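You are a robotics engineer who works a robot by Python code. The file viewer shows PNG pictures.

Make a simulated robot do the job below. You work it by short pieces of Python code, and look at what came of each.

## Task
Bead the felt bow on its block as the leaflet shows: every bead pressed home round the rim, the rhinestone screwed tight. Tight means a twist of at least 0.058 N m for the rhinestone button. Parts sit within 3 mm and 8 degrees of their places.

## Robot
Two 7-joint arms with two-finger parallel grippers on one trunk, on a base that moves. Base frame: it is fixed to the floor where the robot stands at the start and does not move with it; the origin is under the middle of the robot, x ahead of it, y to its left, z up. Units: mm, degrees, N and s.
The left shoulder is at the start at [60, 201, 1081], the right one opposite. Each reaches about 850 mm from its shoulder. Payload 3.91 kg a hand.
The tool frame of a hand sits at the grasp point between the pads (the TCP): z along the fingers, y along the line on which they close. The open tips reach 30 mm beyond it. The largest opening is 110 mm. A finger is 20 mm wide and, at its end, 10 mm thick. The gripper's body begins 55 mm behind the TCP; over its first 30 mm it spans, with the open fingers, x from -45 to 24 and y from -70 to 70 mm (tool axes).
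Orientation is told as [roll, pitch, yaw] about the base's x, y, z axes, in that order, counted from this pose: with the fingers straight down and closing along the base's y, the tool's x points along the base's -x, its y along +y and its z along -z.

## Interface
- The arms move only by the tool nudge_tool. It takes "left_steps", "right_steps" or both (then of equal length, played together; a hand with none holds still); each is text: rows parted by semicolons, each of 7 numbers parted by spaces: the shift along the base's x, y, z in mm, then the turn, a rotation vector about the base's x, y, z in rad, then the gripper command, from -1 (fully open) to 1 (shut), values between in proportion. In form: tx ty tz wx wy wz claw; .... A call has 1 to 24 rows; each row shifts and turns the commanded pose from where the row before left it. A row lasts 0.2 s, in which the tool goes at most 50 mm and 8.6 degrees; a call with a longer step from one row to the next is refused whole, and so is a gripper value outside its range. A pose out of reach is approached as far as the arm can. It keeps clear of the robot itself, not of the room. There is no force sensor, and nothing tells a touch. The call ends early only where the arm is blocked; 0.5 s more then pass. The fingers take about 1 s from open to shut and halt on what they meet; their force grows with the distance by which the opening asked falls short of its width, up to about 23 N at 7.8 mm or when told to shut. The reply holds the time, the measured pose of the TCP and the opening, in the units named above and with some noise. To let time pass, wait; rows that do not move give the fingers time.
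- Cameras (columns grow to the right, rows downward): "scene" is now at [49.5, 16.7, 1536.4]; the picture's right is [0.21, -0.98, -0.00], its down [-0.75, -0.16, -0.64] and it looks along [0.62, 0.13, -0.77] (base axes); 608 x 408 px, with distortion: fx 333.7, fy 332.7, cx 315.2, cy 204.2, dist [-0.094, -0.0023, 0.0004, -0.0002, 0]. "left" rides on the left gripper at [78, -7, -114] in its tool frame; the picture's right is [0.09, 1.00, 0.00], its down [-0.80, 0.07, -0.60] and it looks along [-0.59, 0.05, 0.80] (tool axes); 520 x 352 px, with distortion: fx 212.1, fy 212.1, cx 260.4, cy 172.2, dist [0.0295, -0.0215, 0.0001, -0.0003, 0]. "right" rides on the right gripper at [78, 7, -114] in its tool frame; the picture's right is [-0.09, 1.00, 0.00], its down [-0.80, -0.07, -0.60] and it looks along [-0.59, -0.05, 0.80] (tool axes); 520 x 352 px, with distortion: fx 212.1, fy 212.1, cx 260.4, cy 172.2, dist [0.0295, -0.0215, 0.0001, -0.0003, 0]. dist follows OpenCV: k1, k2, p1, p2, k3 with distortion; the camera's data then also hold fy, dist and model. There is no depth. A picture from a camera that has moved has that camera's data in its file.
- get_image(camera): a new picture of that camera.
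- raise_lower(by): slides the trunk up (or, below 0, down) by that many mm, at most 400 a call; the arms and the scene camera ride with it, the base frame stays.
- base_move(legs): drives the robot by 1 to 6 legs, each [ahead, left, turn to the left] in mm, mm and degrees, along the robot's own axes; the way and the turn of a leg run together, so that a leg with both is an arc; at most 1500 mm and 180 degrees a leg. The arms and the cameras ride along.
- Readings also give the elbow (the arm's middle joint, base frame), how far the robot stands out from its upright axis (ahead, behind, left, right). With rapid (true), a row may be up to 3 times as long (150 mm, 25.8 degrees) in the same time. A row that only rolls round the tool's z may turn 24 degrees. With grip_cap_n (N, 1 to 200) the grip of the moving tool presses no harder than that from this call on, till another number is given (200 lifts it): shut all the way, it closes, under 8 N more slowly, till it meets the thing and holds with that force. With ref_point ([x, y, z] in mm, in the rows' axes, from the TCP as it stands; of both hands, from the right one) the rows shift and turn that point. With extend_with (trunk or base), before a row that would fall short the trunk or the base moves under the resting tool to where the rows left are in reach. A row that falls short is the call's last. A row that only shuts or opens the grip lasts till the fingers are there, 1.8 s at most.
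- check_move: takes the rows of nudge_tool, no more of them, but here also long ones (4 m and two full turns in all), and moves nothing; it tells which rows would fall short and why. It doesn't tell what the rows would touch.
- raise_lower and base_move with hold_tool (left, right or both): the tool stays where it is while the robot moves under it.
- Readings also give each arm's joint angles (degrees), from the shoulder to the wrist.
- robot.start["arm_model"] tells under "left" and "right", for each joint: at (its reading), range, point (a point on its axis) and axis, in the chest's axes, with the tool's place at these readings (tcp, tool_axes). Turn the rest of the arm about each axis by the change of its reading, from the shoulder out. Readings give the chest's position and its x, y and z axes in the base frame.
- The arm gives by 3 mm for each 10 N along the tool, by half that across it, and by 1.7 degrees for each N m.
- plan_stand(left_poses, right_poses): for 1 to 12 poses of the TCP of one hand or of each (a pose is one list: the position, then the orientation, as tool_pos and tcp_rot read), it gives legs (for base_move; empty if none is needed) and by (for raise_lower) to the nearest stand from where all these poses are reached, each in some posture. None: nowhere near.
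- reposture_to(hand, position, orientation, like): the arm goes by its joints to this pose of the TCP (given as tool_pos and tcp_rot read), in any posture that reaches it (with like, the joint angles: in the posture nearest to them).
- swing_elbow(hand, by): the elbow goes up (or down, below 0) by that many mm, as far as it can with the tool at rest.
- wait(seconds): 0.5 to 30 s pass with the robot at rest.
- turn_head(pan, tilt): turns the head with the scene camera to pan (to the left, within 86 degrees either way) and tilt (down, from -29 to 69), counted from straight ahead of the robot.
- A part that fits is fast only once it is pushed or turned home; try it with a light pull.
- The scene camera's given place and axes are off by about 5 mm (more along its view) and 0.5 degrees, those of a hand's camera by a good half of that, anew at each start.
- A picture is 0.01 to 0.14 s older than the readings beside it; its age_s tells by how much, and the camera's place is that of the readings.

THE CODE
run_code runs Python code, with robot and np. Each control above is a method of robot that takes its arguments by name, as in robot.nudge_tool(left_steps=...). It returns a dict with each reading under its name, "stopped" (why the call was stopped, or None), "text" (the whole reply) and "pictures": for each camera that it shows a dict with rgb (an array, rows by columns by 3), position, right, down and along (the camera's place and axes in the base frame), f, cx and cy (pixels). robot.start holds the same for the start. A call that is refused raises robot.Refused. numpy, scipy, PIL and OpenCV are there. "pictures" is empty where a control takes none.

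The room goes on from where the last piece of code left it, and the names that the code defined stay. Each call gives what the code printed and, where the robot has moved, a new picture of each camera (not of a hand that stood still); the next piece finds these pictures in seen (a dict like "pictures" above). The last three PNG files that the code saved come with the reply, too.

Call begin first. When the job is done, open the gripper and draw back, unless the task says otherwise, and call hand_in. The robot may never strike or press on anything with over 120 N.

Request:
begin()

```text
The code runs in /workdir/runs/start0.
time: 0.0
left_tool_pos: [388.9, 218.3, 1071.5]
left_tcp_rot: [0.0, 0.1, 0.0]
left_width: 109.8
left_joint angles: [-10.3, 9.2, -1.5, 108.2, -21.3, 67.2, 17.9]
left_elbow: [111.9, 304.6, 1399.2]
right_tool_pos: [413.2, -165.3, 1080.0]
right_tcp_rot: [-0.1, 0.1, 0.0]
right_width: 109.8
right_joint angles: [-11.7, 15.7, 6.0, 102.0, -22.1, 70.1, 26.5]
right_elbow: [151.3, -298.3, 1392.8]
trunk travel left (down, up): [-525.0, 65.0]
robot x, y, heading: [-0.5, 1.9, -0.3]
stands out: [464.0, 287.0, 374.0, 365.0]
chest position: [2.2, -0.4, 1080.5]
chest axes: [[1.0, 0.0, -0.0015], [0.0, 1.0, -0.0001], [0.0015, 0.0001, 1.0]]
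head pan, tilt: [12.0, 50.3]
at 0 s; pictures: scene, right, left
```

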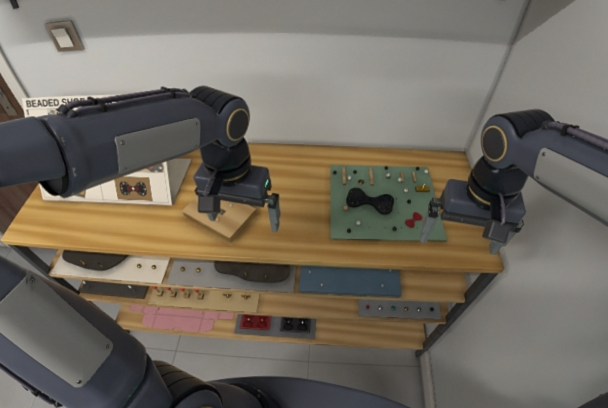

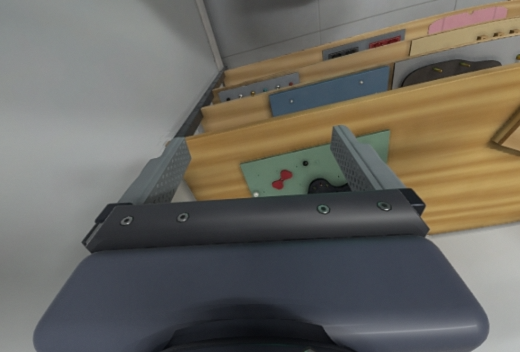

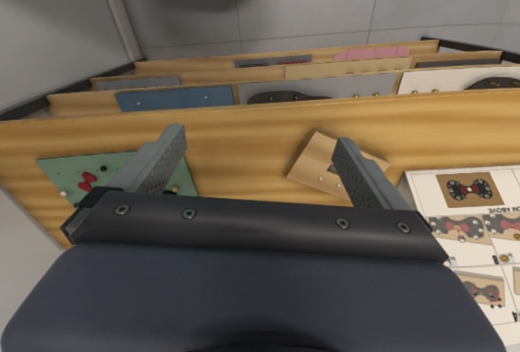

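```python
import numpy as np, cv2, os
from PIL import Image
print(robot.start.keys())
print(robot.start['arm_model'])
for k,v in robot.start['pictures'].items():
    print(k,{a:b for a,b in v.items() if a!='rgb'})
def save(img,name,s=1,crop=None):
    if isinstance(img,dict): img=img['rgb']
    if crop is not None:
        x0,y0,x1,y1=crop; img=img[y0:y1,x0:x1]
    im=cv2.resize(np.ascontiguousarray(img),None,fx=s,fy=s,interpolation=cv2.INTER_CUBIC)
    Image.fromarray(im).save(name)
save(robot.start['pictures']['scene'],'s.png',2.5)
print([m for m in dir(robot) if not m.startswith('_')])
```

```text
dict_keys(['stopped', 'text', 'time', 'left_tool_pos', 'left_tcp_rot', 'left_width', 'left_joint angles', 'left_elbow', 'right_tool_pos', 'right_tcp_rot', 'right_width', 'right_joint angles', 'right_elbow', 'trunk travel left (down, up)', 'robot x, y, heading', 'stands out', 'chest position', 'chest axes', 'head pan, tilt', 'pictures', 'arm_model'])
{'left': {'at': [-10.33, 9.17, -1.54, 108.24, -21.3, 67.24, 17.92], 'range': [[-129.0, 129.0], [-84.0, 118.0], [-147.0, 147.0], [2.0, 152.0], [-164.0, 164.0], [-115.0, 115.0], [-172.0, 172.0]], 'point': [[58.6, 146.1, -150.9], [58.4, 201.3, 0.3], [74.2, 232.9, 95.4], [111.0, 306.6, 317.2], [198.6, 278.3, 278.7], [384.9, 218.1, 197.0], [385.1, 218.1, 127.0]], 'axis': [[-0.0014, 0.3428, 0.9394], [0.1798, 0.9242, -0.337], [-0.1555, -0.3116, -0.9374], [0.1536, 0.9298, -0.3345], [-0.8781, 0.2837, 0.3853], [0.3077, 0.9515, 0.0008], [-0.0019, -0.0002, 1.0]], 'slides': [False, False, False, False, False, False, False], 'tcp': [385.3, 218.1, -8.0], 'tool_axes': [[-1.0, 0.0, -0.0019], [0.0, 1.0, 0.0002], [0.0019, 0.0002, -1.0]]}, 'right': {'at': [-11.65, 15.72, 5.97, 101.98, -22.09, 70.08, 26.52], 'range': [[-129.0, 129.0], [-84.0, 118.0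], [-147.0, 147.0], [2.0, 152.0], [-164.0, 164.0], [-115.0, 115.0], [-172.0, 172.0]], 'point': [[58.6, -146.3, -150.9], [58.4, -201.5, 0.3], [85.2, -229.8, 93.9], [147.7, -295.8, 312.4], [231.7, -253.9, 278.5], [410.4, -164.8, 206.6], [410.5, -164.8, 136.6]], 'axis': [[0.0014, 0.343, -0.9393], [-0.2024, 0.92, 0.3356], [0.264, -0.2788, 0.9234], [-0.2995, 0.8863, 0.3532], [0.8421, 0.4196, -0.339], [-0.4462, 0.8949, -0.0007], [0.0019, 0.0002, -1.0]], 'slides': [False, False, False, False, False, False, False], 'tcp': [410.8, -164.8, 1.6], 'tool_axes': [[-1.0, 0.0003, -0.0019], [0.0003, 1.0, 0.0002], [0.0019, 0.0002, -1.0]]}}
scene {'position': array([  49.5,   16.7, 1536.4]), 'right': array([ 2.083e-01, -9.781e-01, -2.000e-04]), 'down': array([-0.753 , -0.1603, -0.6382]), 'along': array([ 0.6242,  0.1331, -0.7699]), 'f': 333.7, 'cx': 315.2, 'cy': 204.2, 'fy': 332.7, 'dist': array([-0.094 , -0.0023,  0.0004, -0.0002,  0.    ]), 'model': 'radial', 'age_s': 0.013}
right {'position': array([ 335.2, -158. , 1192.9]), 'right': array([ 8.830e-02,  9.961e-01, -6.000e-04]), 'down': array([ 0.802 , -0.0706,  0.5932]), 'along': array([ 0.5909, -0.0528, -0.8051]), 'f': 212.1, 'cx': 260.4, 'cy': 172.2, 'fy': 212.1, 'dist': array([ 0.0295, -0.0215,  0.0001, -0.0003,  0.    ]), 'model': 'radial', 'age_s': 0.022}
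left {'position': array([ 311. ,  210.8, 1185.1]), 'right': array([-8.750e-02,  9.961e-01,  8.000e-04]), 'down': array([0.802 , 0.07  , 0.5933]), 'along': array([ 0.591 ,  0.0526, -0.805 ]), 'f': 212.1, 'cx': 260.4, 'cy': 172.2, 'fy': 212.1, 'dist': array([ 0.0295, -0.0215,  0.0001, -0.0003,  0.    ]), 'model': 'radial', 'age_s': 0.023}
['Refused', 'start']
at 0 s; pictures: s.png
```

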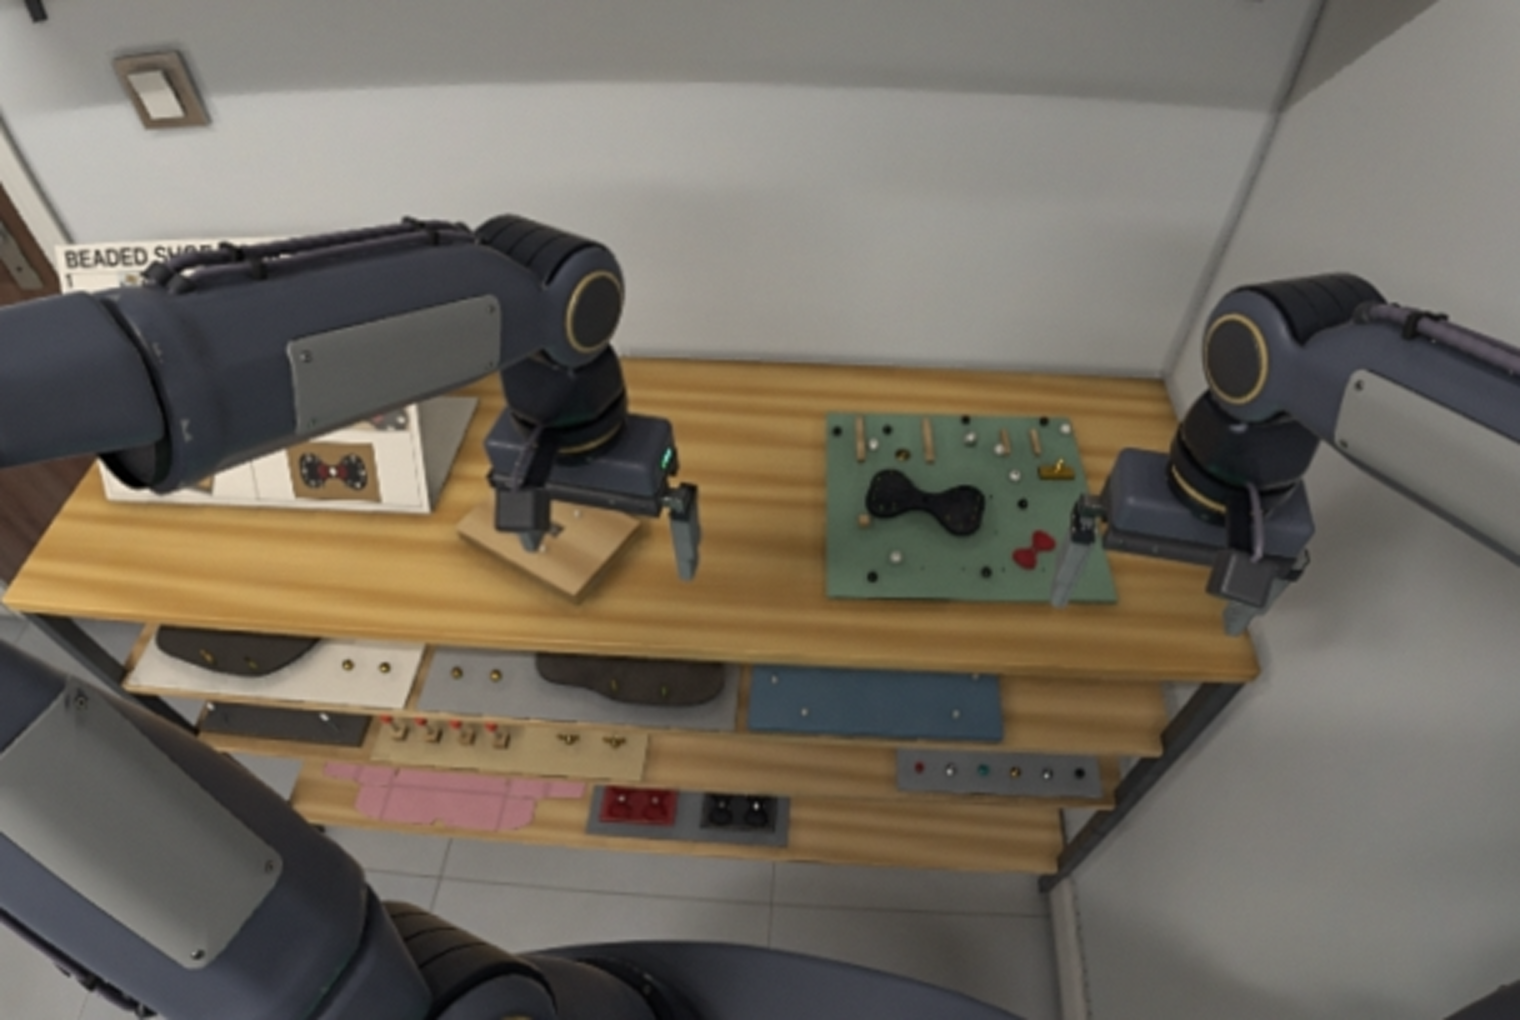

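```python
from scipy.spatial.transform import Rotation as Rot
import time, json
def K_(p): return np.array([[p['f'],0,p['cx']],[0,p.get('fy',p['f']),p['cy']],[0,0,1.]])
def Rc(p):
    M=np.array([p['right'],p['down'],p['along']],float)
    u,_,vt=np.linalg.svd(M); return u@vt
def ray(p,uv):
    x=cv2.undistortPointsIter(np.array(uv,float).reshape(-1,1,2),K_(p),np.array(p['dist'],float),None,None,(cv2.TERM_CRITERIA_COUNT|cv2.TERM_CRITERIA_EPS,50,1e-9)).reshape(-1,2)
    d=np.c_[x,np.ones(len(x))]@Rc(p)
    d/=np.linalg.norm(d,axis=1)[:,None]
    return d[0] if np.ndim(uv)==1 else d
def onz(p,uv,z):
    d=ray(p,uv); o=np.array(p['position'],float)
    if d.ndim==1: return o+d*(z-o[2])/d[2]
    return o+d*((z-o[2])/d[:,2])[:,None]
def proj(p,P):
    P=np.array(P,float); Q=(P.reshape(-1,3)-p['position'])@Rc(p).T
    x=Q[:,0]/Q[:,2]; y=Q[:,1]/Q[:,2]; r2=x*x+y*y
    k1,k2,p1,p2,k3=p['dist']; s=1+k1*r2+k2*r2*r2+k3*r2**3
    xd=x*s+2*p1*x*y+p2*(r2+2*x*x); yd=y*s+p1*(r2+2*y*y)+2*p2*x*y
    uv=np.c_[p['f']*xd+p['cx'],p.get('fy',p['f'])*yd+p['cy']]
    return uv[0] if P.ndim==1 else uv
def tri(obs):
    A=np.zeros((3,3));b=np.zeros(3)
    for p,uv in obs:
        d=ray(p,uv);M=np.eye(3)-np.outer(d,d);A+=M;b+=M@p['position']
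    X=np.linalg.solve(A,b)
    return X,[np.round(proj(p,X)-uv,1) for p,uv in obs]
np.set_printoptions(precision=2,suppress=True,linewidth=160)
P0=robot.start['pictures']
print(tri([(P0['scene'],(1115/2.5,600/2.5)),(P0['right'],(240,163)),(P0['left'],(36,159))]))
print(tri([(P0['scene'],(828/2.5,597/2.5)),(P0['right'],(390,129))]))
print(tri([(P0['scene'],(578/2.5,597/2.5)),(P0['left'],(316,130))]))
save(P0['left'],'l.png',2.5);save(P0['right'],'r.png',2.5)
```

```text
(array([ 583.66, -220.83,  819.06]), [array([1.3, 0.1]), array([1.4, 0.7]), array([ 0.4, -0.9])])
(array([535.57,  77.55, 806.57]), [array([-0. , -0.3]), array([-0.1, -0.4])])
(array([476.69, 332.29, 811.01]), [array([ 0.1, -0. ]), array([ 0.1, -0.1])])
at 0 s; pictures: l.png, r.png
```

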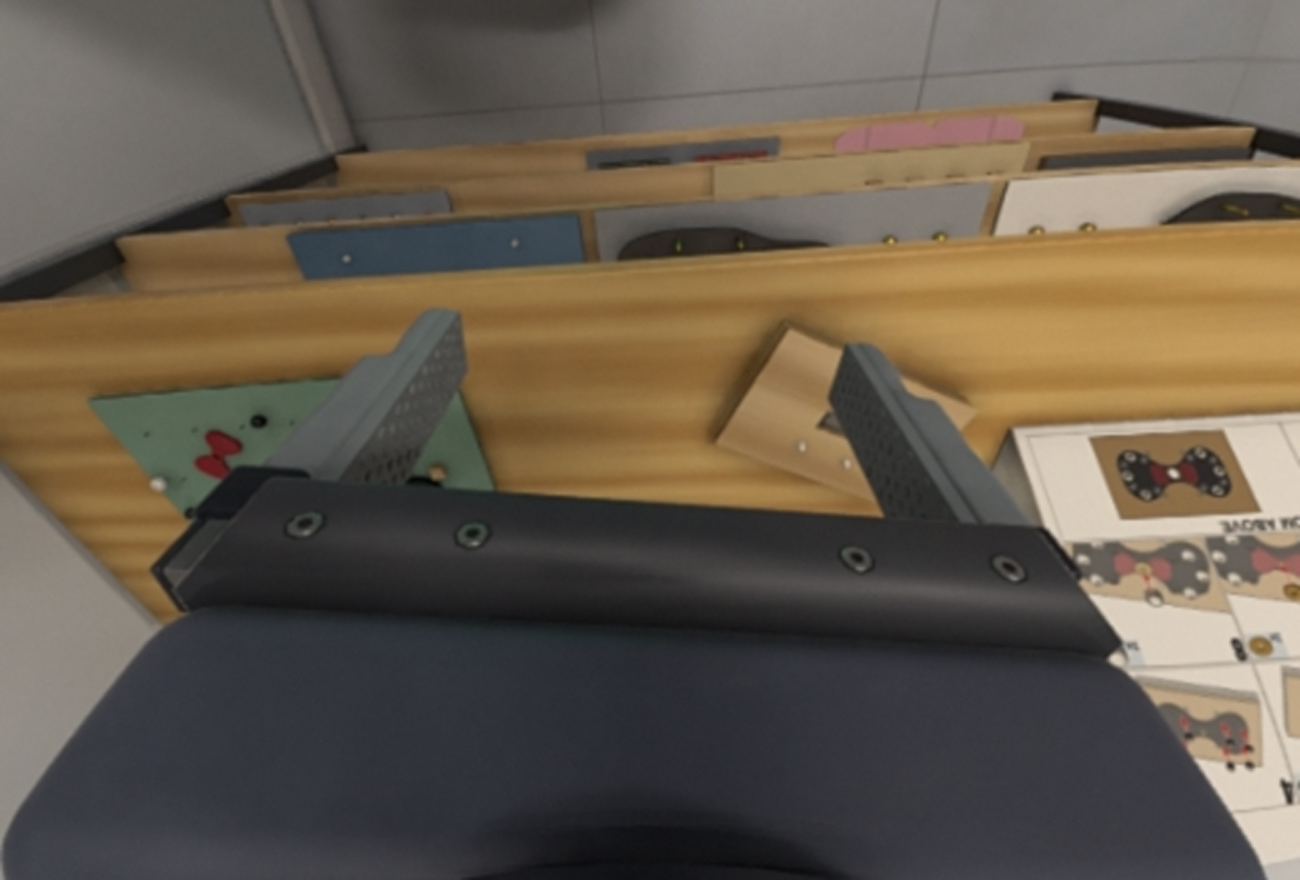

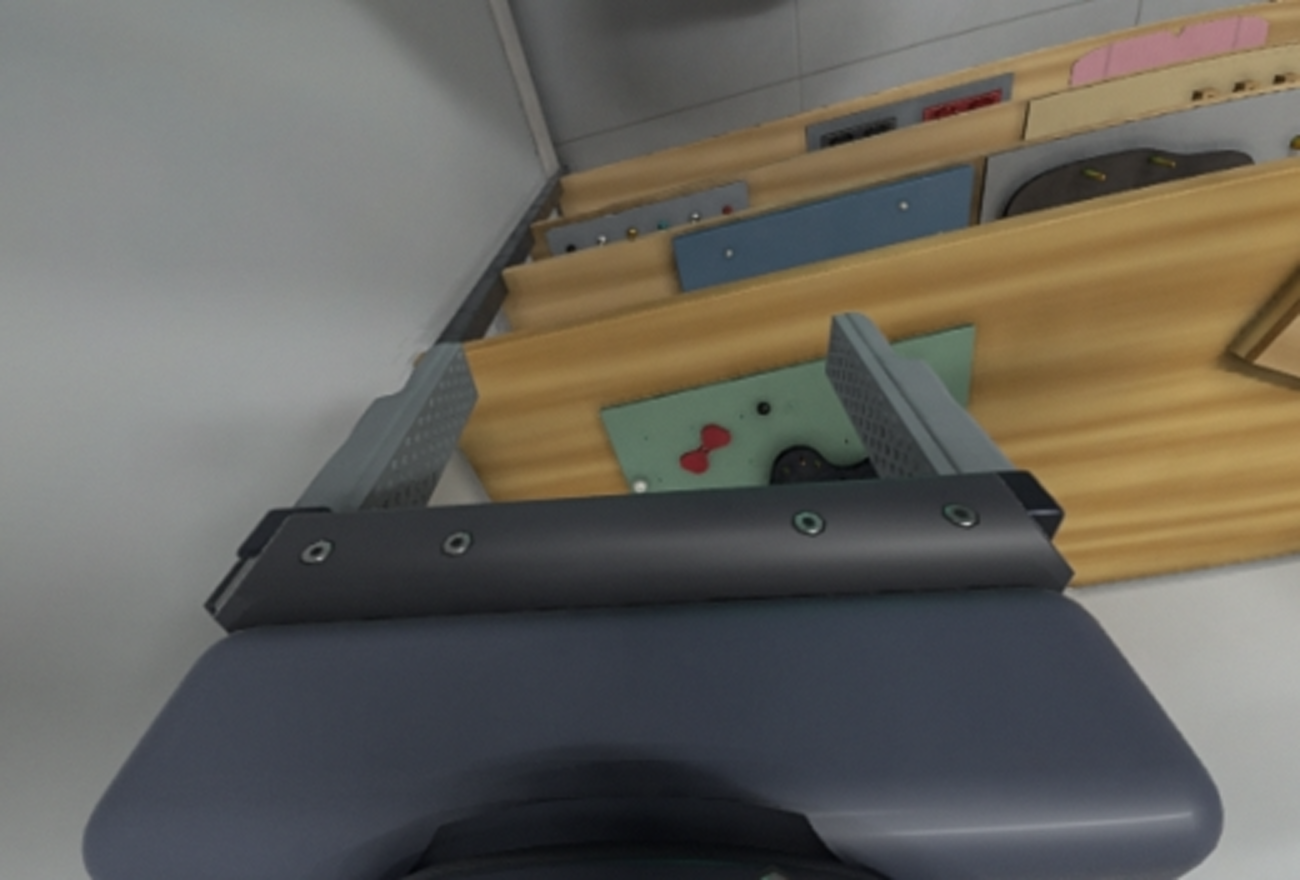

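```python
R0=np.diag([-1.,1,-1])
def rpy2R(rpy): return Rot.from_euler('xyz',rpy,degrees=True).as_matrix()@R0
def R2rpy(R): return Rot.from_matrix(R@R0.T).as_euler('xyz',degrees=True)
S=dict(robot.start)
claw={'left':-1.,'right':-1.}
def upd(r):
    for k,v in r.items():
        if k not in('pictures',): S[k]=v
    return r
def pose(h): return np.array(S[h+'_tool_pos'],float), rpy2R(S[h+'_tcp_rot'])
def w2c(w): return float(np.clip(1-w/55.,-1,1))
def fmt(rows): return '; '.join(' '.join('%.5f'%x for x in r) for r in rows)
def st(h=None):
    for a in ([h] if h else ['left','right']):
        print(a,'t=%.1f'%S['time'],S[a+'_tool_pos'],S[a+'_tcp_rot'],'w',S[a+'_width'],'q',S[a+'_joint angles'],'stop',S.get('stopped'))
def mkrows(dp,rv,c,step=40,astep=7,nmin=1):
    n=max(nmin,int(np.ceil(np.linalg.norm(dp)/step)),int(np.ceil(np.degrees(np.linalg.norm(rv))/astep)))
    return [list(np.array(dp)/n)+list(np.array(rv)/n)+[c] for _ in range(n)]
def run(h,rows,**kw):
    r=None
    for i in range(0,len(rows),24):
        r=upd(robot.nudge_tool(**{h+'_steps':fmt(rows[i:i+24])},**kw))
        if r['stopped']:
            print('STOPPED',r['stopped']);break
    return r
def goto(h,pos=None,rpy=None,R=None,step=40,astep=7,w=None,check=False,**kw):
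    p,Rn=pose(h)
    if rpy is not None: R=rpy2R(rpy)
    if R is None: R=Rn
    if pos is None: pos=p
    rv=Rot.from_matrix(R@Rn.T).as_rotvec()
    if w is not None and not check: claw[h]=w2c(w)
    rows=mkrows(np.array(pos,float)-p,rv,claw[h],step,astep)
    if check: return robot.check_move(**{h+'_steps':fmt(rows[:24])})['text']
    return run(h,rows,**kw)
def img(c):
    r=robot.get_image(camera=c); upd(r); return r['pictures'][c]
sc=P0['scene']
for uv in [(430,511),(105,498),(476,398),(3,600),(1257,675),(1165,380),(620,360)]:
    print(uv,onz(sc,np.array(uv)/2.5,805))
r=goto('left',[330,60,1100])
print(r['text'])
r=upd(robot.turn_head(pan=45,tilt=42))
p=img('scene'); save(p,'s.png',2.5)
```

```text
(430, 511) [555.46 548.83 805.  ]
(105, 498) [485.36 981.05 805.  ]
(476, 398) [744.92 581.34 805.  ]
(3, 600) [ 320.73 1006.86  805.  ]
(1257, 675) [ 529.57 -365.26  805.  ]
(1165, 380) [ 971.73 -305.05  805.  ]
(620, 360) [854.38 420.33 805.  ]
time: 2.2
left_tool_pos: [327.8, 59.4, 1099.5]
left_tcp_rot: [0.0, 0.1, 0.0]
left_width: 109.8
left_joint angles: [-29.2, 13.2, 10.5, 109.2, -18.6, 71.9, 47.7]
left_elbow: [127.1, 276.4, 1403.3]
right_tool_pos: [413.3, -165.7, 1080.4]
right_tcp_rot: [-0.1, 0.1, 0.0]
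right_width: 109.8
right_joint angles: [-11.6, 15.7, 6.0, 101.9, -22.1, 70.2, 26.5]
right_elbow: [151.3, -298.3, 1392.8]
left joints allow a turn about the tool's z of: [230.0, -130.0]
trunk travel left (down, up): [-525.0, 65.0]
robot x, y, heading: [-0.5, 1.9, -0.3]
stands out: [464.0, 287.0, 351.0, 366.0]
chest position: [2.1, -0.7, 1080.5]
chest axes: [[1.0, 0.0, -0.0014], [0.0, 1.0, 0.0002], [0.0014, -0.0002, 1.0]]
head pan, tilt: [12.0, 50.3]
at 4 s; pictures: scene, left, s.png
```

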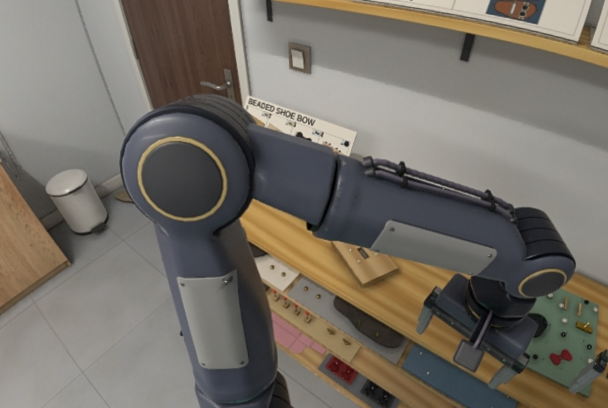

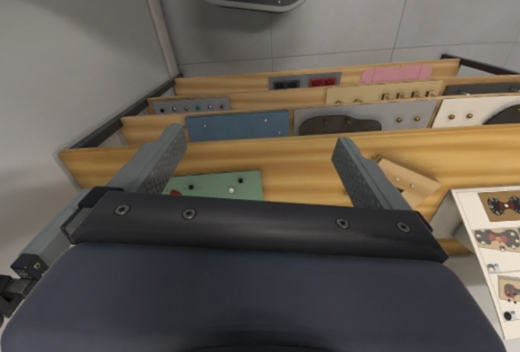

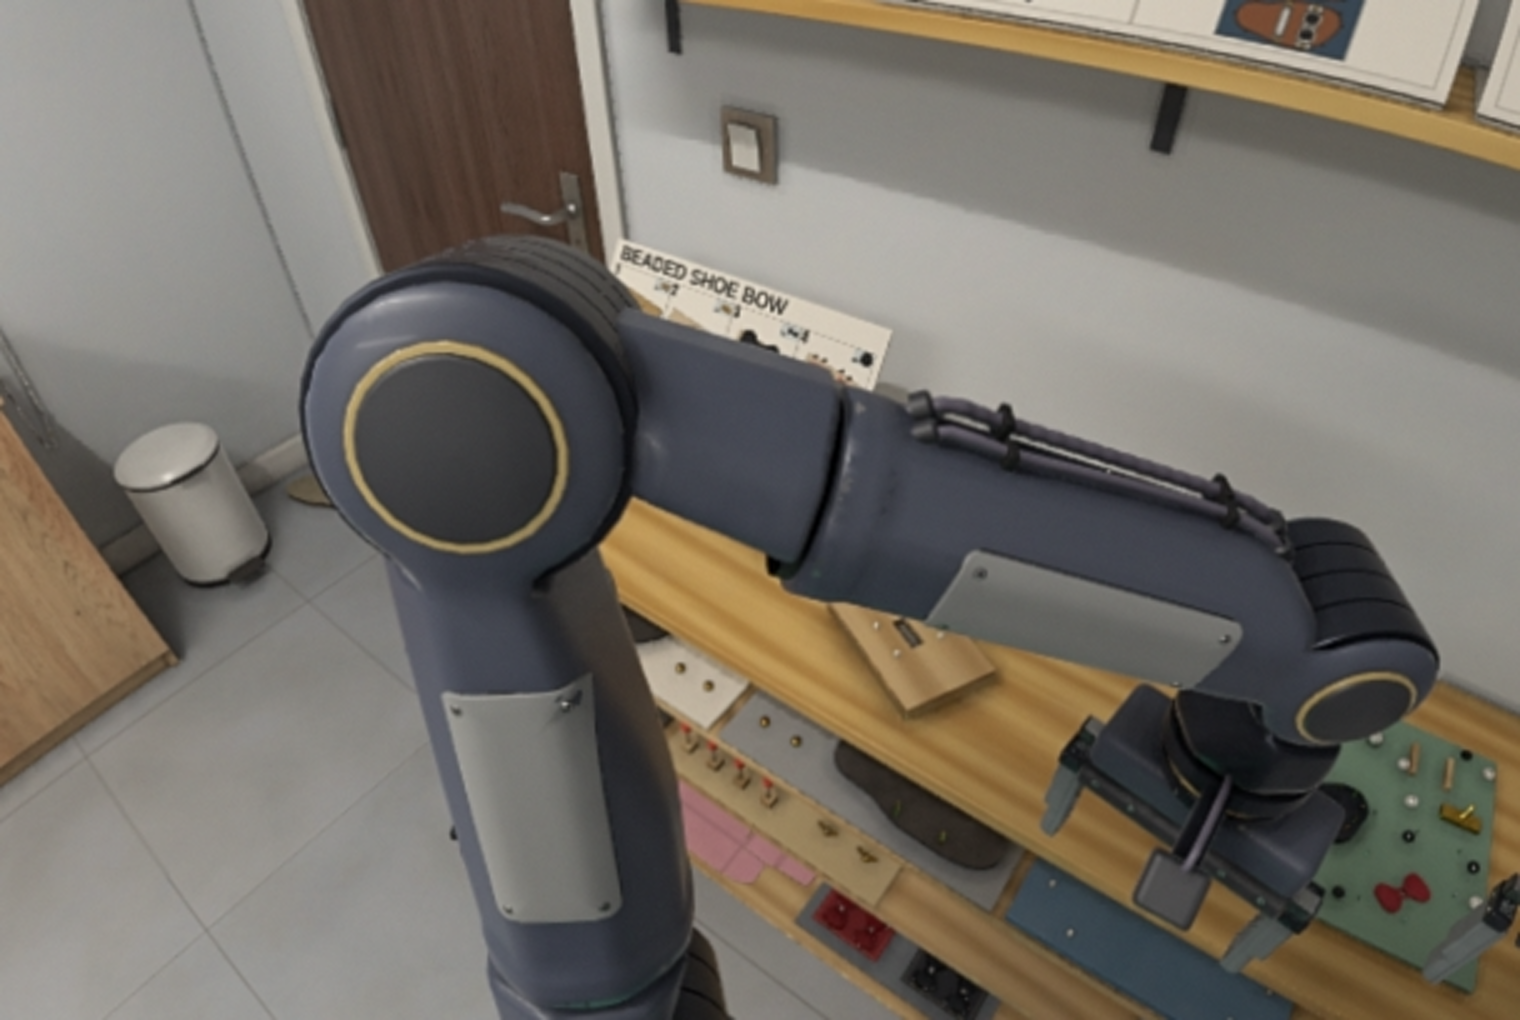

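```python
print(goto('left',[450,720,1080],rpy=[0,-40,9],check=True))
goto('left',[380,400,1100]); 
goto('left',[450,720,1080],rpy=[0,-40,9]); st('left')
p=img('left'); save(p['rgb'][::-1,::-1],'l.png',3)
```

```text
every row is in reach
left t=9.0 [449.2, 719.1, 1080.5] [0.1, -40.0, 9.0] w 109.8 q [50.5, 31.6, -14.6, 53.7, 35.8, 57.0, -67.9] stop None
at 9 s; pictures: scene, left, l.png
```

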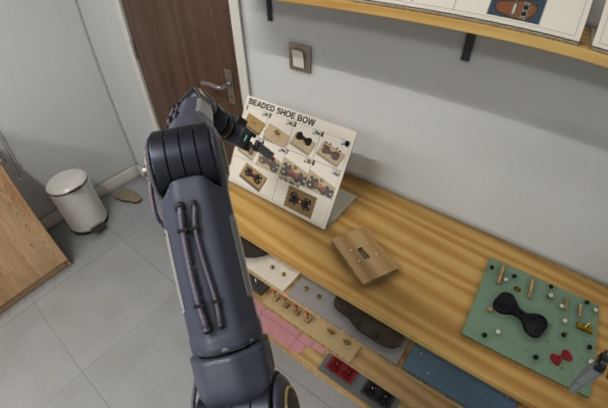

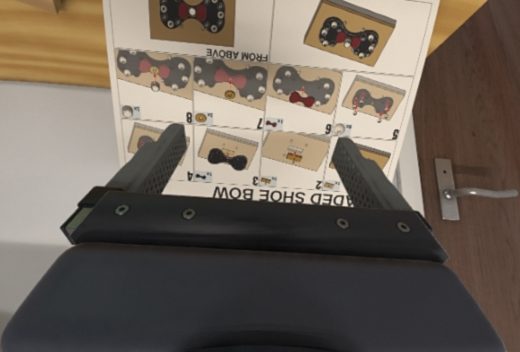

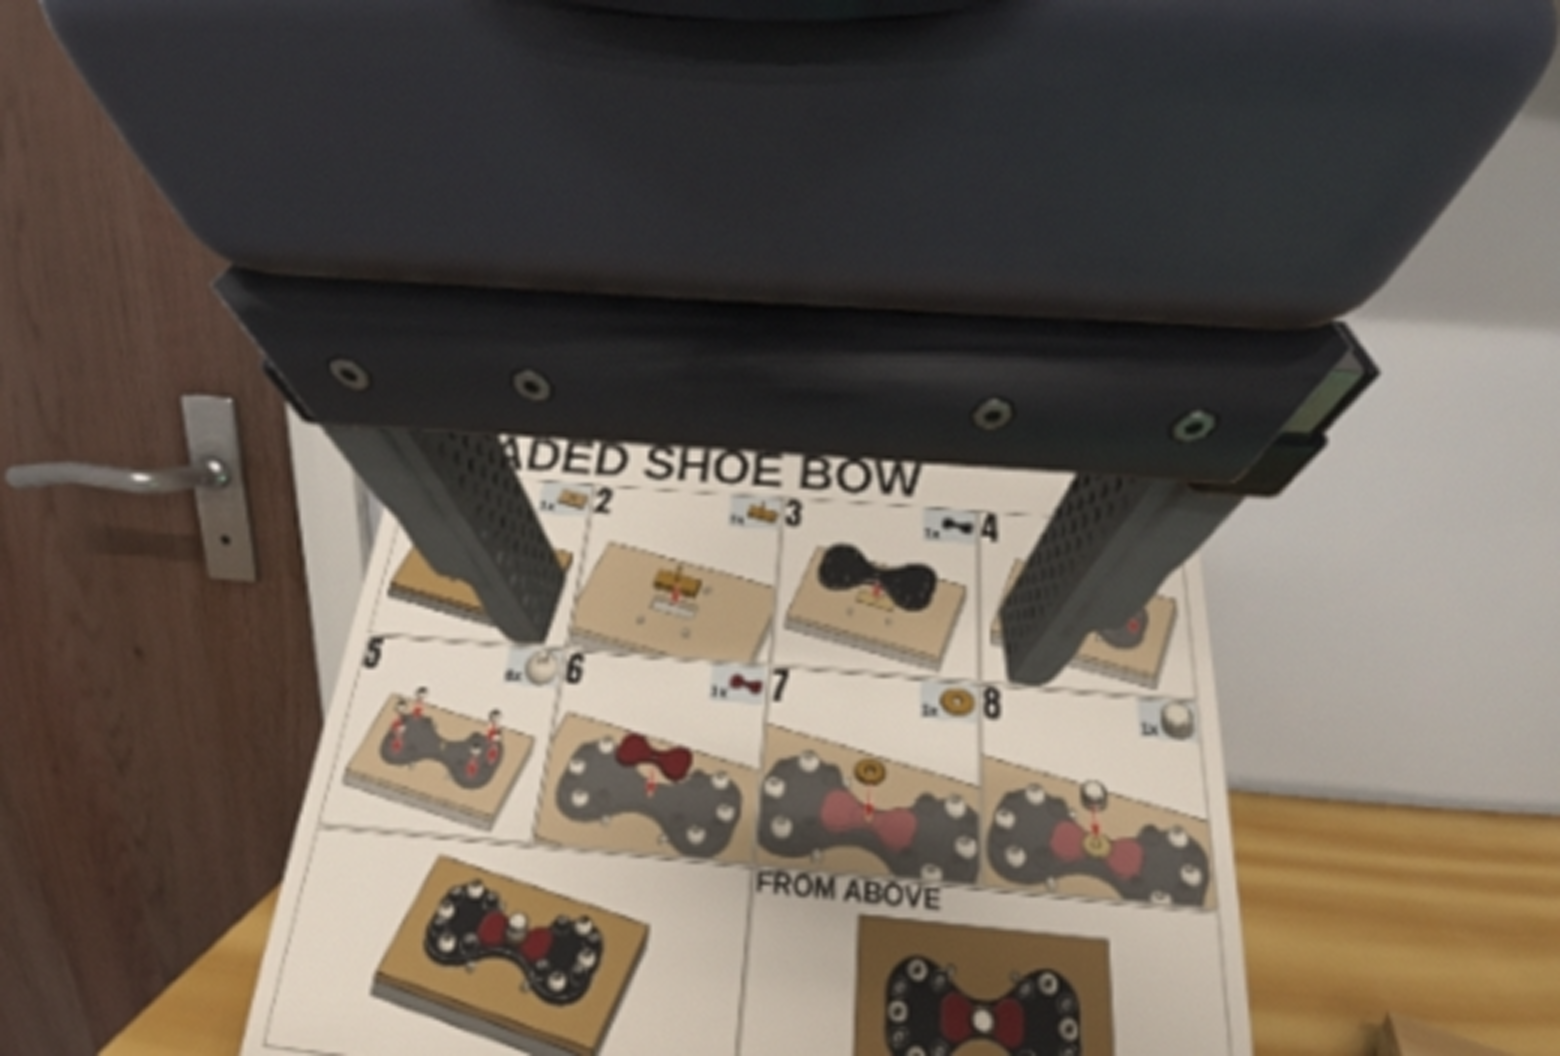

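```python
pl=p; ps=img('scene'); save(ps,'s.png',6,crop=(200,80,420,300))
```

```text
at 9 s; pictures: s.png
```

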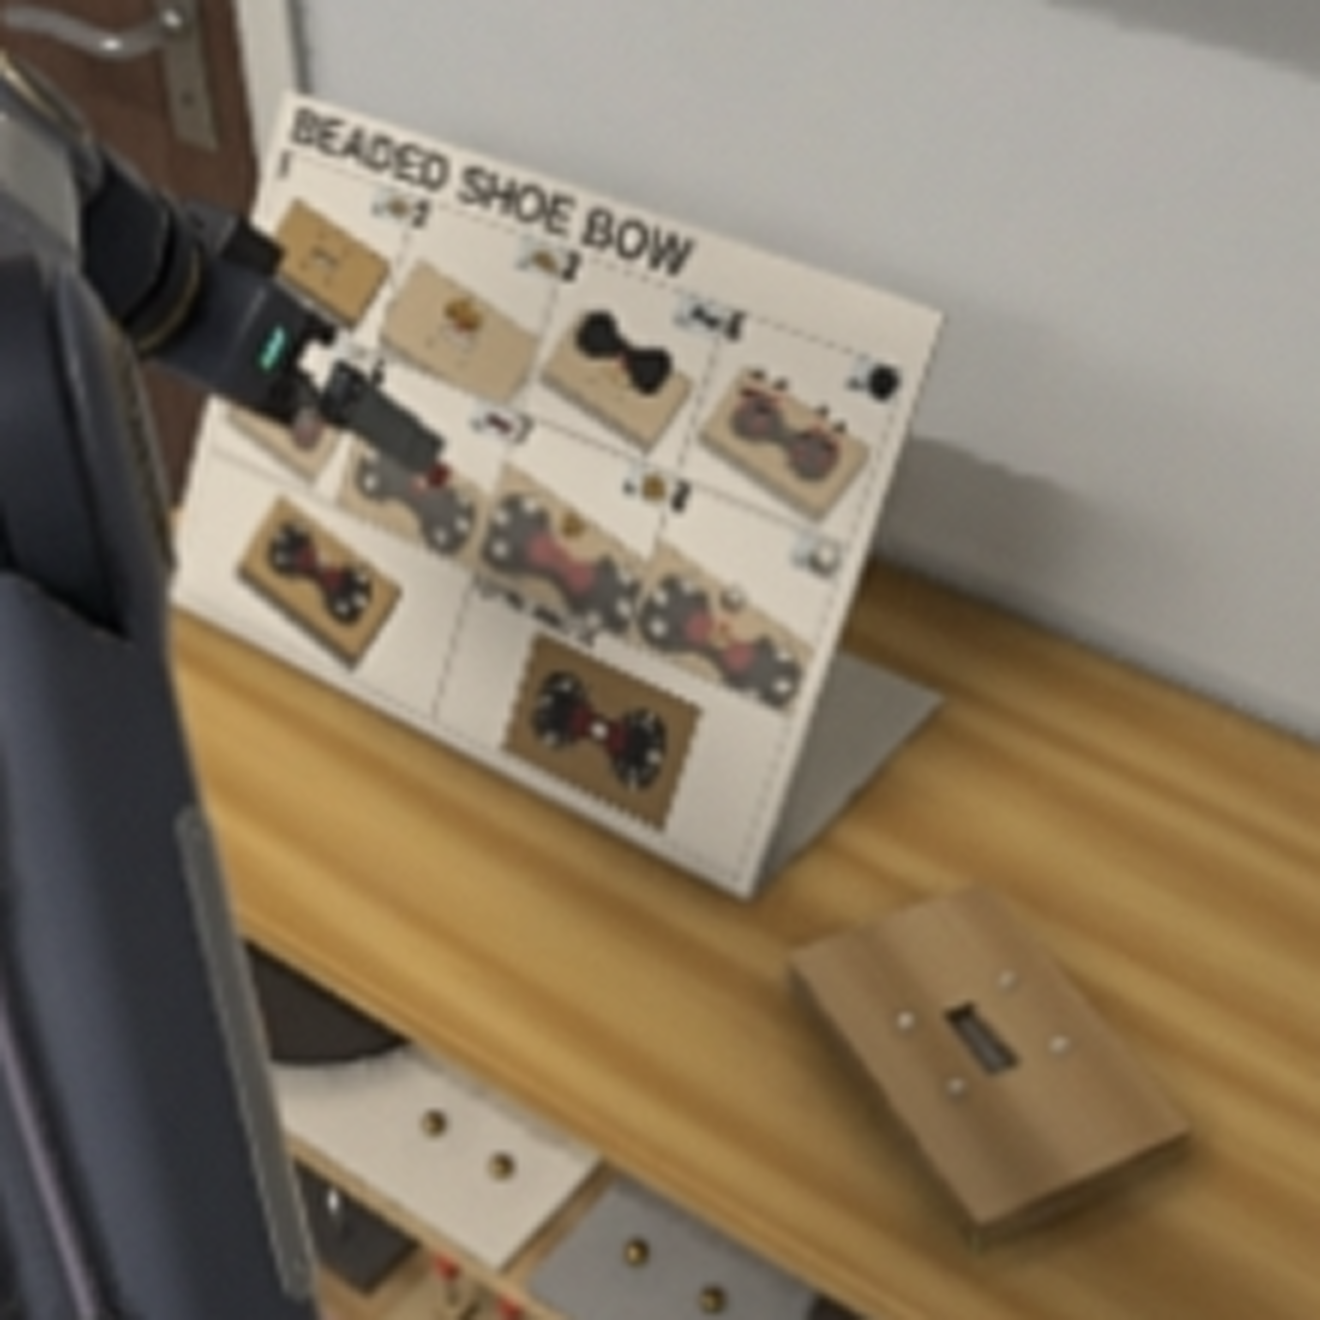

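```python
def fl(u,v,s=3): return (519-((u+.5)/s-.5),351-((v+.5)/s-.5))
def cs(u,v): return (200+(u+.5)/6-.5,80+(v+.5)/6-.5)
prs=[((678,583),(462,315)),((957,702),(655,487)),((1177,720),(823,553)),((982,1021),(598,731)),((518,925),(318,568)),((912,480),(683,262)),((444,856),(284,496))]
X=[]
for a,b in prs:
    x,e=tri([(pl,fl(*a)),(ps,cs(*b))]);print(x,e);X.append(x)
X=np.array(X);Lc=X.mean(0);n=np.linalg.svd(X-Lc)[2][2]; n*=np.sign(n[2]);print(Lc,n)
Ln=n
def onplane(p,uv,c,n):
    d=ray(p,uv);o=np.array(p['position']);return o+d*((c-o)@n)/(d@n)
for b in [(285,92),(942,313),(750,897)]: print(onplane(ps,cs(*b),Lc,Ln))
```

```text
[ 599.85  799.3  1019.27] [array([0.1, 0.2]), array([0. , 0.1])]
[605.88 662.   975.45] [array([-0.1, -0.5]), array([ 0. , -0.2])]
[622.81 564.21 975.9 ] [array([-0., -0.]), array([ 0., -0.])]
[545.02 642.11 864.53] [array([-0.2, -2.5]), array([ 0.4, -0.7])]
[513.88 833.92 886.6 ] [array([ 0.7, -3.8]), array([ 0.4, -1.1])]
[ 656.54  693.11 1070.24] [array([-0.3, -0.6]), array([-0.1, -0.3])]
[521.44 872.95 908.78] [array([ 0.1, -0.9]), array([ 0.1, -0.3])]
[580.77 723.94 957.26] [-0.85 -0.18  0.5 ]
[ 611.42  955.75 1091.68]
[ 690.24  557.22 1082.13]
[541.64 530.89 822.38]
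at 9 s; pictures: none, as the robot has not moved
```

```python
Lu=np.cross([0,0,1.],Ln);Lu/=np.linalg.norm(Lu) # to the right as one reads
Lv=np.cross(Ln,Lu) # up
print(Lu,Lv)
def rect(p,c,u,v,w,h,res):
    xs=(np.arange(int(w*res))+.5)/res-w/2; ys=h/2-(np.arange(int(h*res))+.5)/res
    G=c+xs[None,:,None]*u+ys[:,None,None]*v
    uv=proj(p,G.reshape(-1,3)).reshape(len(ys),len(xs),2).astype(np.float32)
    return cv2.remap(p['rgb'],uv[...,0],uv[...,1],cv2.INTER_CUBIC)
def avgimg(c,n=4):
    ps=[img(c) for _ in range(n)]
    q=dict(ps[-1]); q['rgb']=np.mean([x['rgb'].astype(float) for x in ps],0).round().astype(np.uint8)
    for k in('position','right','down','along'): q[k]=np.mean([x[k] for x in ps],0)
    return q
for b in [(285,92),(942,313),(750,897),(598,731),(780,420),(320,260)]: 
    x=onplane(ps,cs(*b),Lc,Ln)-Lc;print(x@Lu,x@Lv)
Rl=np.c_[-Lv,-Lu,-Ln]; print(np.linalg.det(Rl),R2rpy(Rl))
Rl=rpy2R([0,-50,12])
def lview(a,b,name):
    c=Lc+a*Lu+b*Lv
    tcp=c+Ln*75+Lv*30
    t=goto('left',tcp,R=Rl,check=True);print(tcp,t)
    if 'every row' not in t: return
    goto('left',tcp,R=Rl);st('left')
    robot.wait(seconds=0.5)
    q=avgimg('left');save(rect(q,c,Lu,Lv,260,170,5),name);return q
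q1=lview(95,-85,'a.png')
q2=lview(95,40,'b.png')
q3=lview(-90,40,'c.png')
```

```text
[ 0.21 -0.98  0.  ] [0.49 0.1  0.86]
-220.41234185519085 155.4455437705984
185.80310433748988 144.40362900571793
180.7352116676405 -155.96620193613063
72.97894413430991 -108.29046958039177
122.16019361203934 73.15954046066187
-170.18886377770855 74.38096069938955
1.0 [  0.   -59.86  11.97]
[510.01 611.83 947.35] every row is in reach
left t=11.1 [509.2, 615.6, 946.4] [-0.2, -50.0, 11.9] w 109.8 q [56.1, 34.4, 7.8, 84.6, 65.4, 18.7, -105.0] stop None
[ 571.41  624.85 1055.45] every row is in reach
left t=13.1 [572.6, 623.4, 1056.3] [0.1, -50.2, 12.3] w 109.8 q [34.5, 32.0, -13.3, 68.5, 43.3, 30.2, -67.5] stop None
[ 533.05  805.82 1055.45] left hand would fall short: row 5 (row 5: joint 4 at its end (1 is at the shoulder); short by 13.0 mm and 0.0 degrees; no clear posture reaches the last pose from here; it does with the base 71.0 mm ahead and 71.0 to the left; it does with the tool turned by [19.0, 4.0, 23.0] degrees about the base axes; with extend_with the robot looks for a place from which the rows are in reach)
at 14 s; pictures: scene, left, a.png, b.png
```

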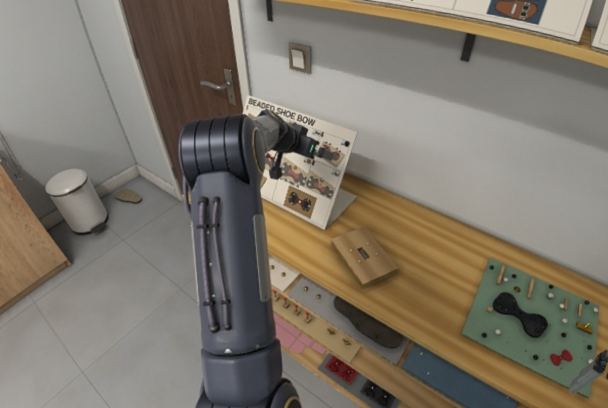

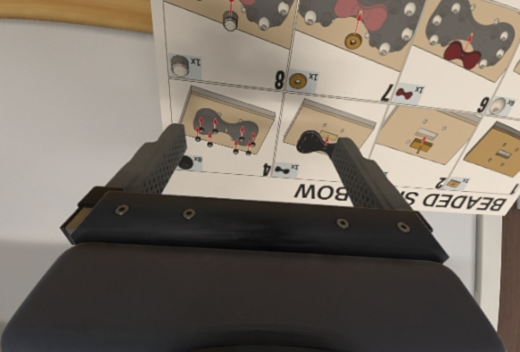

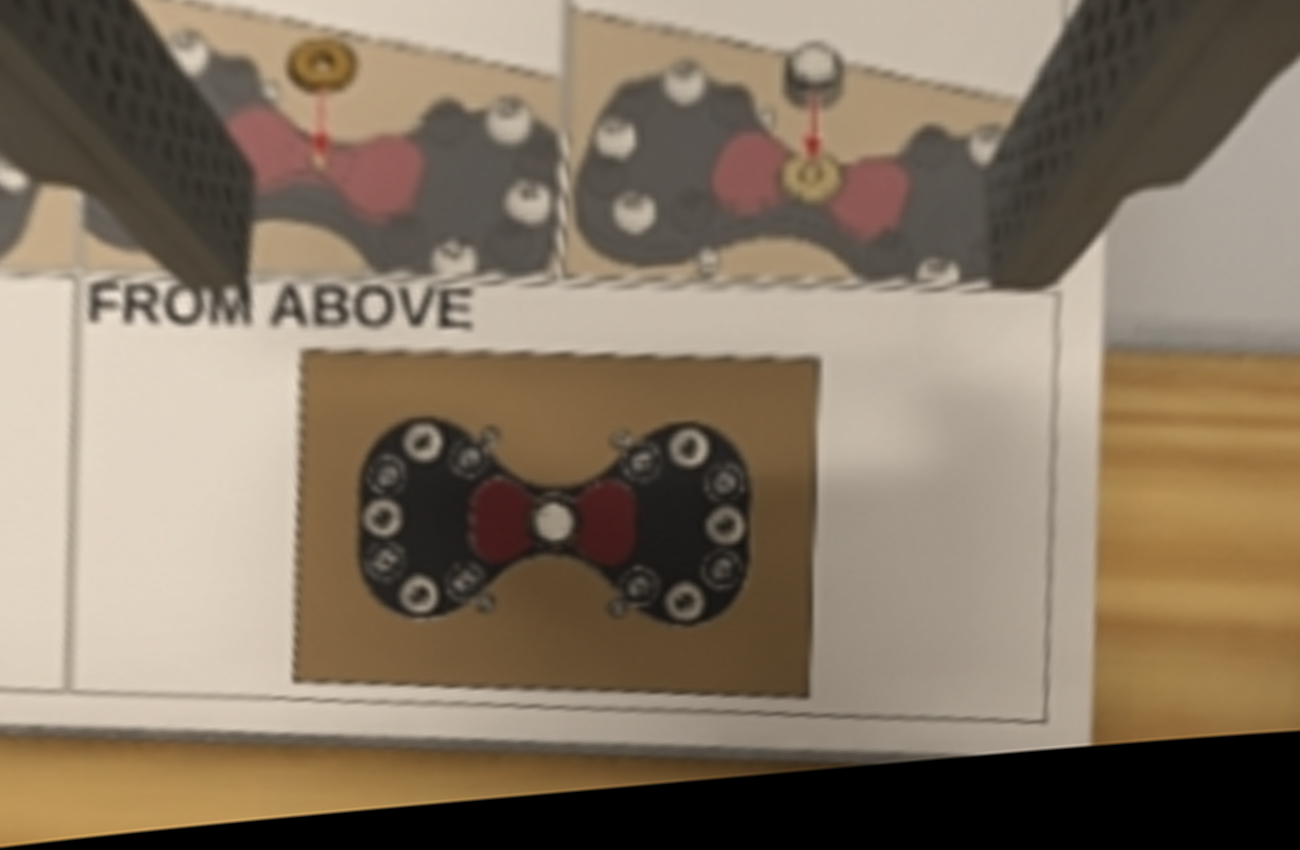

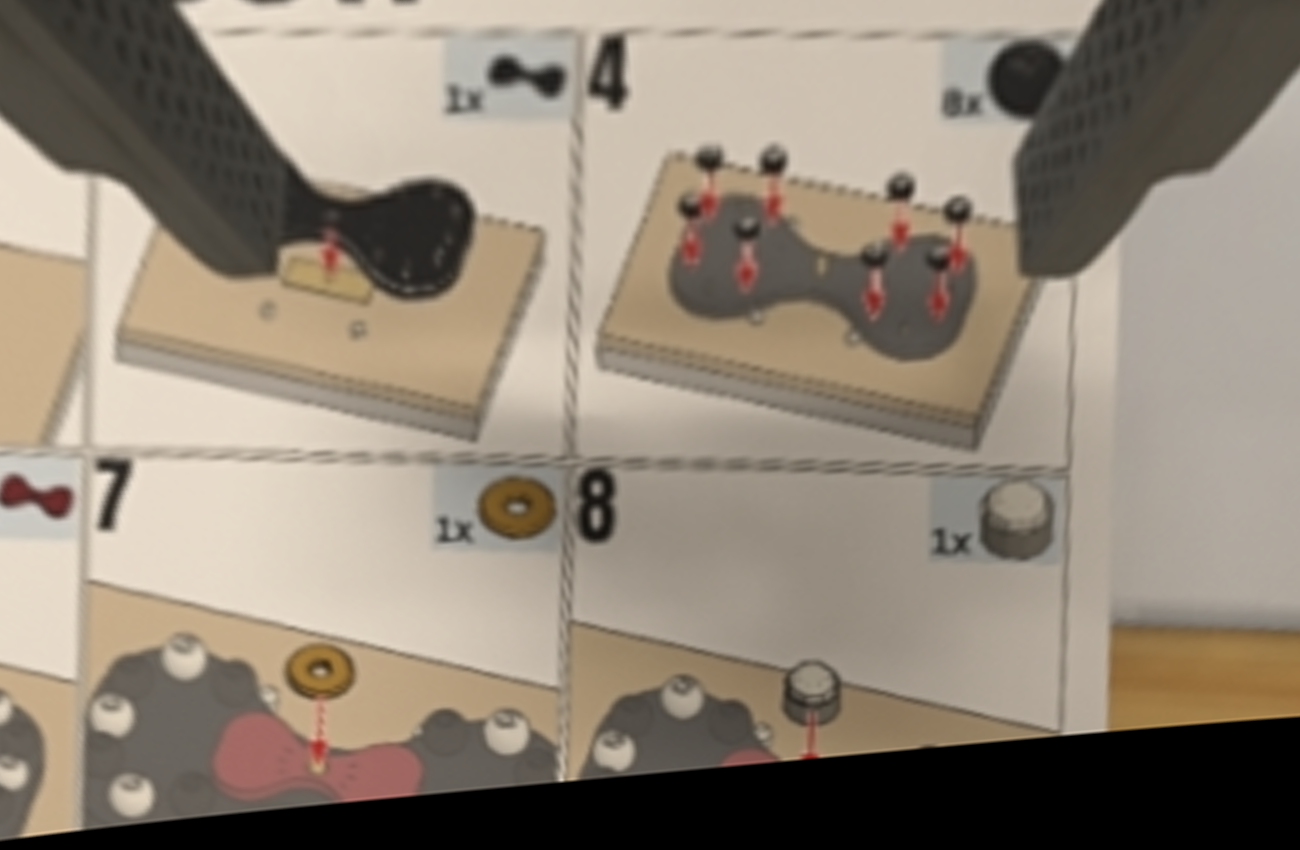

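```python
def lview(a,b,name,da=0):
    c=Lc+a*Lu+b*Lv
    tcp=c+Ln*75+Lv*30
    t=goto('left',tcp,R=Rl,check=True);print(tcp,t)
    if 'every row' not in t: return
    goto('left',tcp,R=Rl);st('left')
    robot.wait(seconds=0.5)
    q=avgimg('left');save(rect(q,c+da*Lu,Lu,Lv,260,170,5),name);return q
q3=lview(-60,55,'a.png',-50)
q4=lview(-75,-45,'b.png',-30)
```

```text
[ 546.64  778.04 1068.42] every row is in reach
left t=15.2 [547.2, 778.7, 1069.0] [-0.5, -49.8, 12.0] w 109.8 q [53.9, 59.5, -15.2, 6.2, 41.6, 64.8, -53.6] stop None
[494.4  782.3  981.95] every row is in reach
left t=16.8 [493.9, 781.9, 978.3] [-0.1, -50.2, 12.0] w 109.8 q [58.6, 50.9, -7.1, 39.0, 48.1, 48.2, -77.4] stop None
at 17 s; pictures: scene, left, a.png, b.png
```

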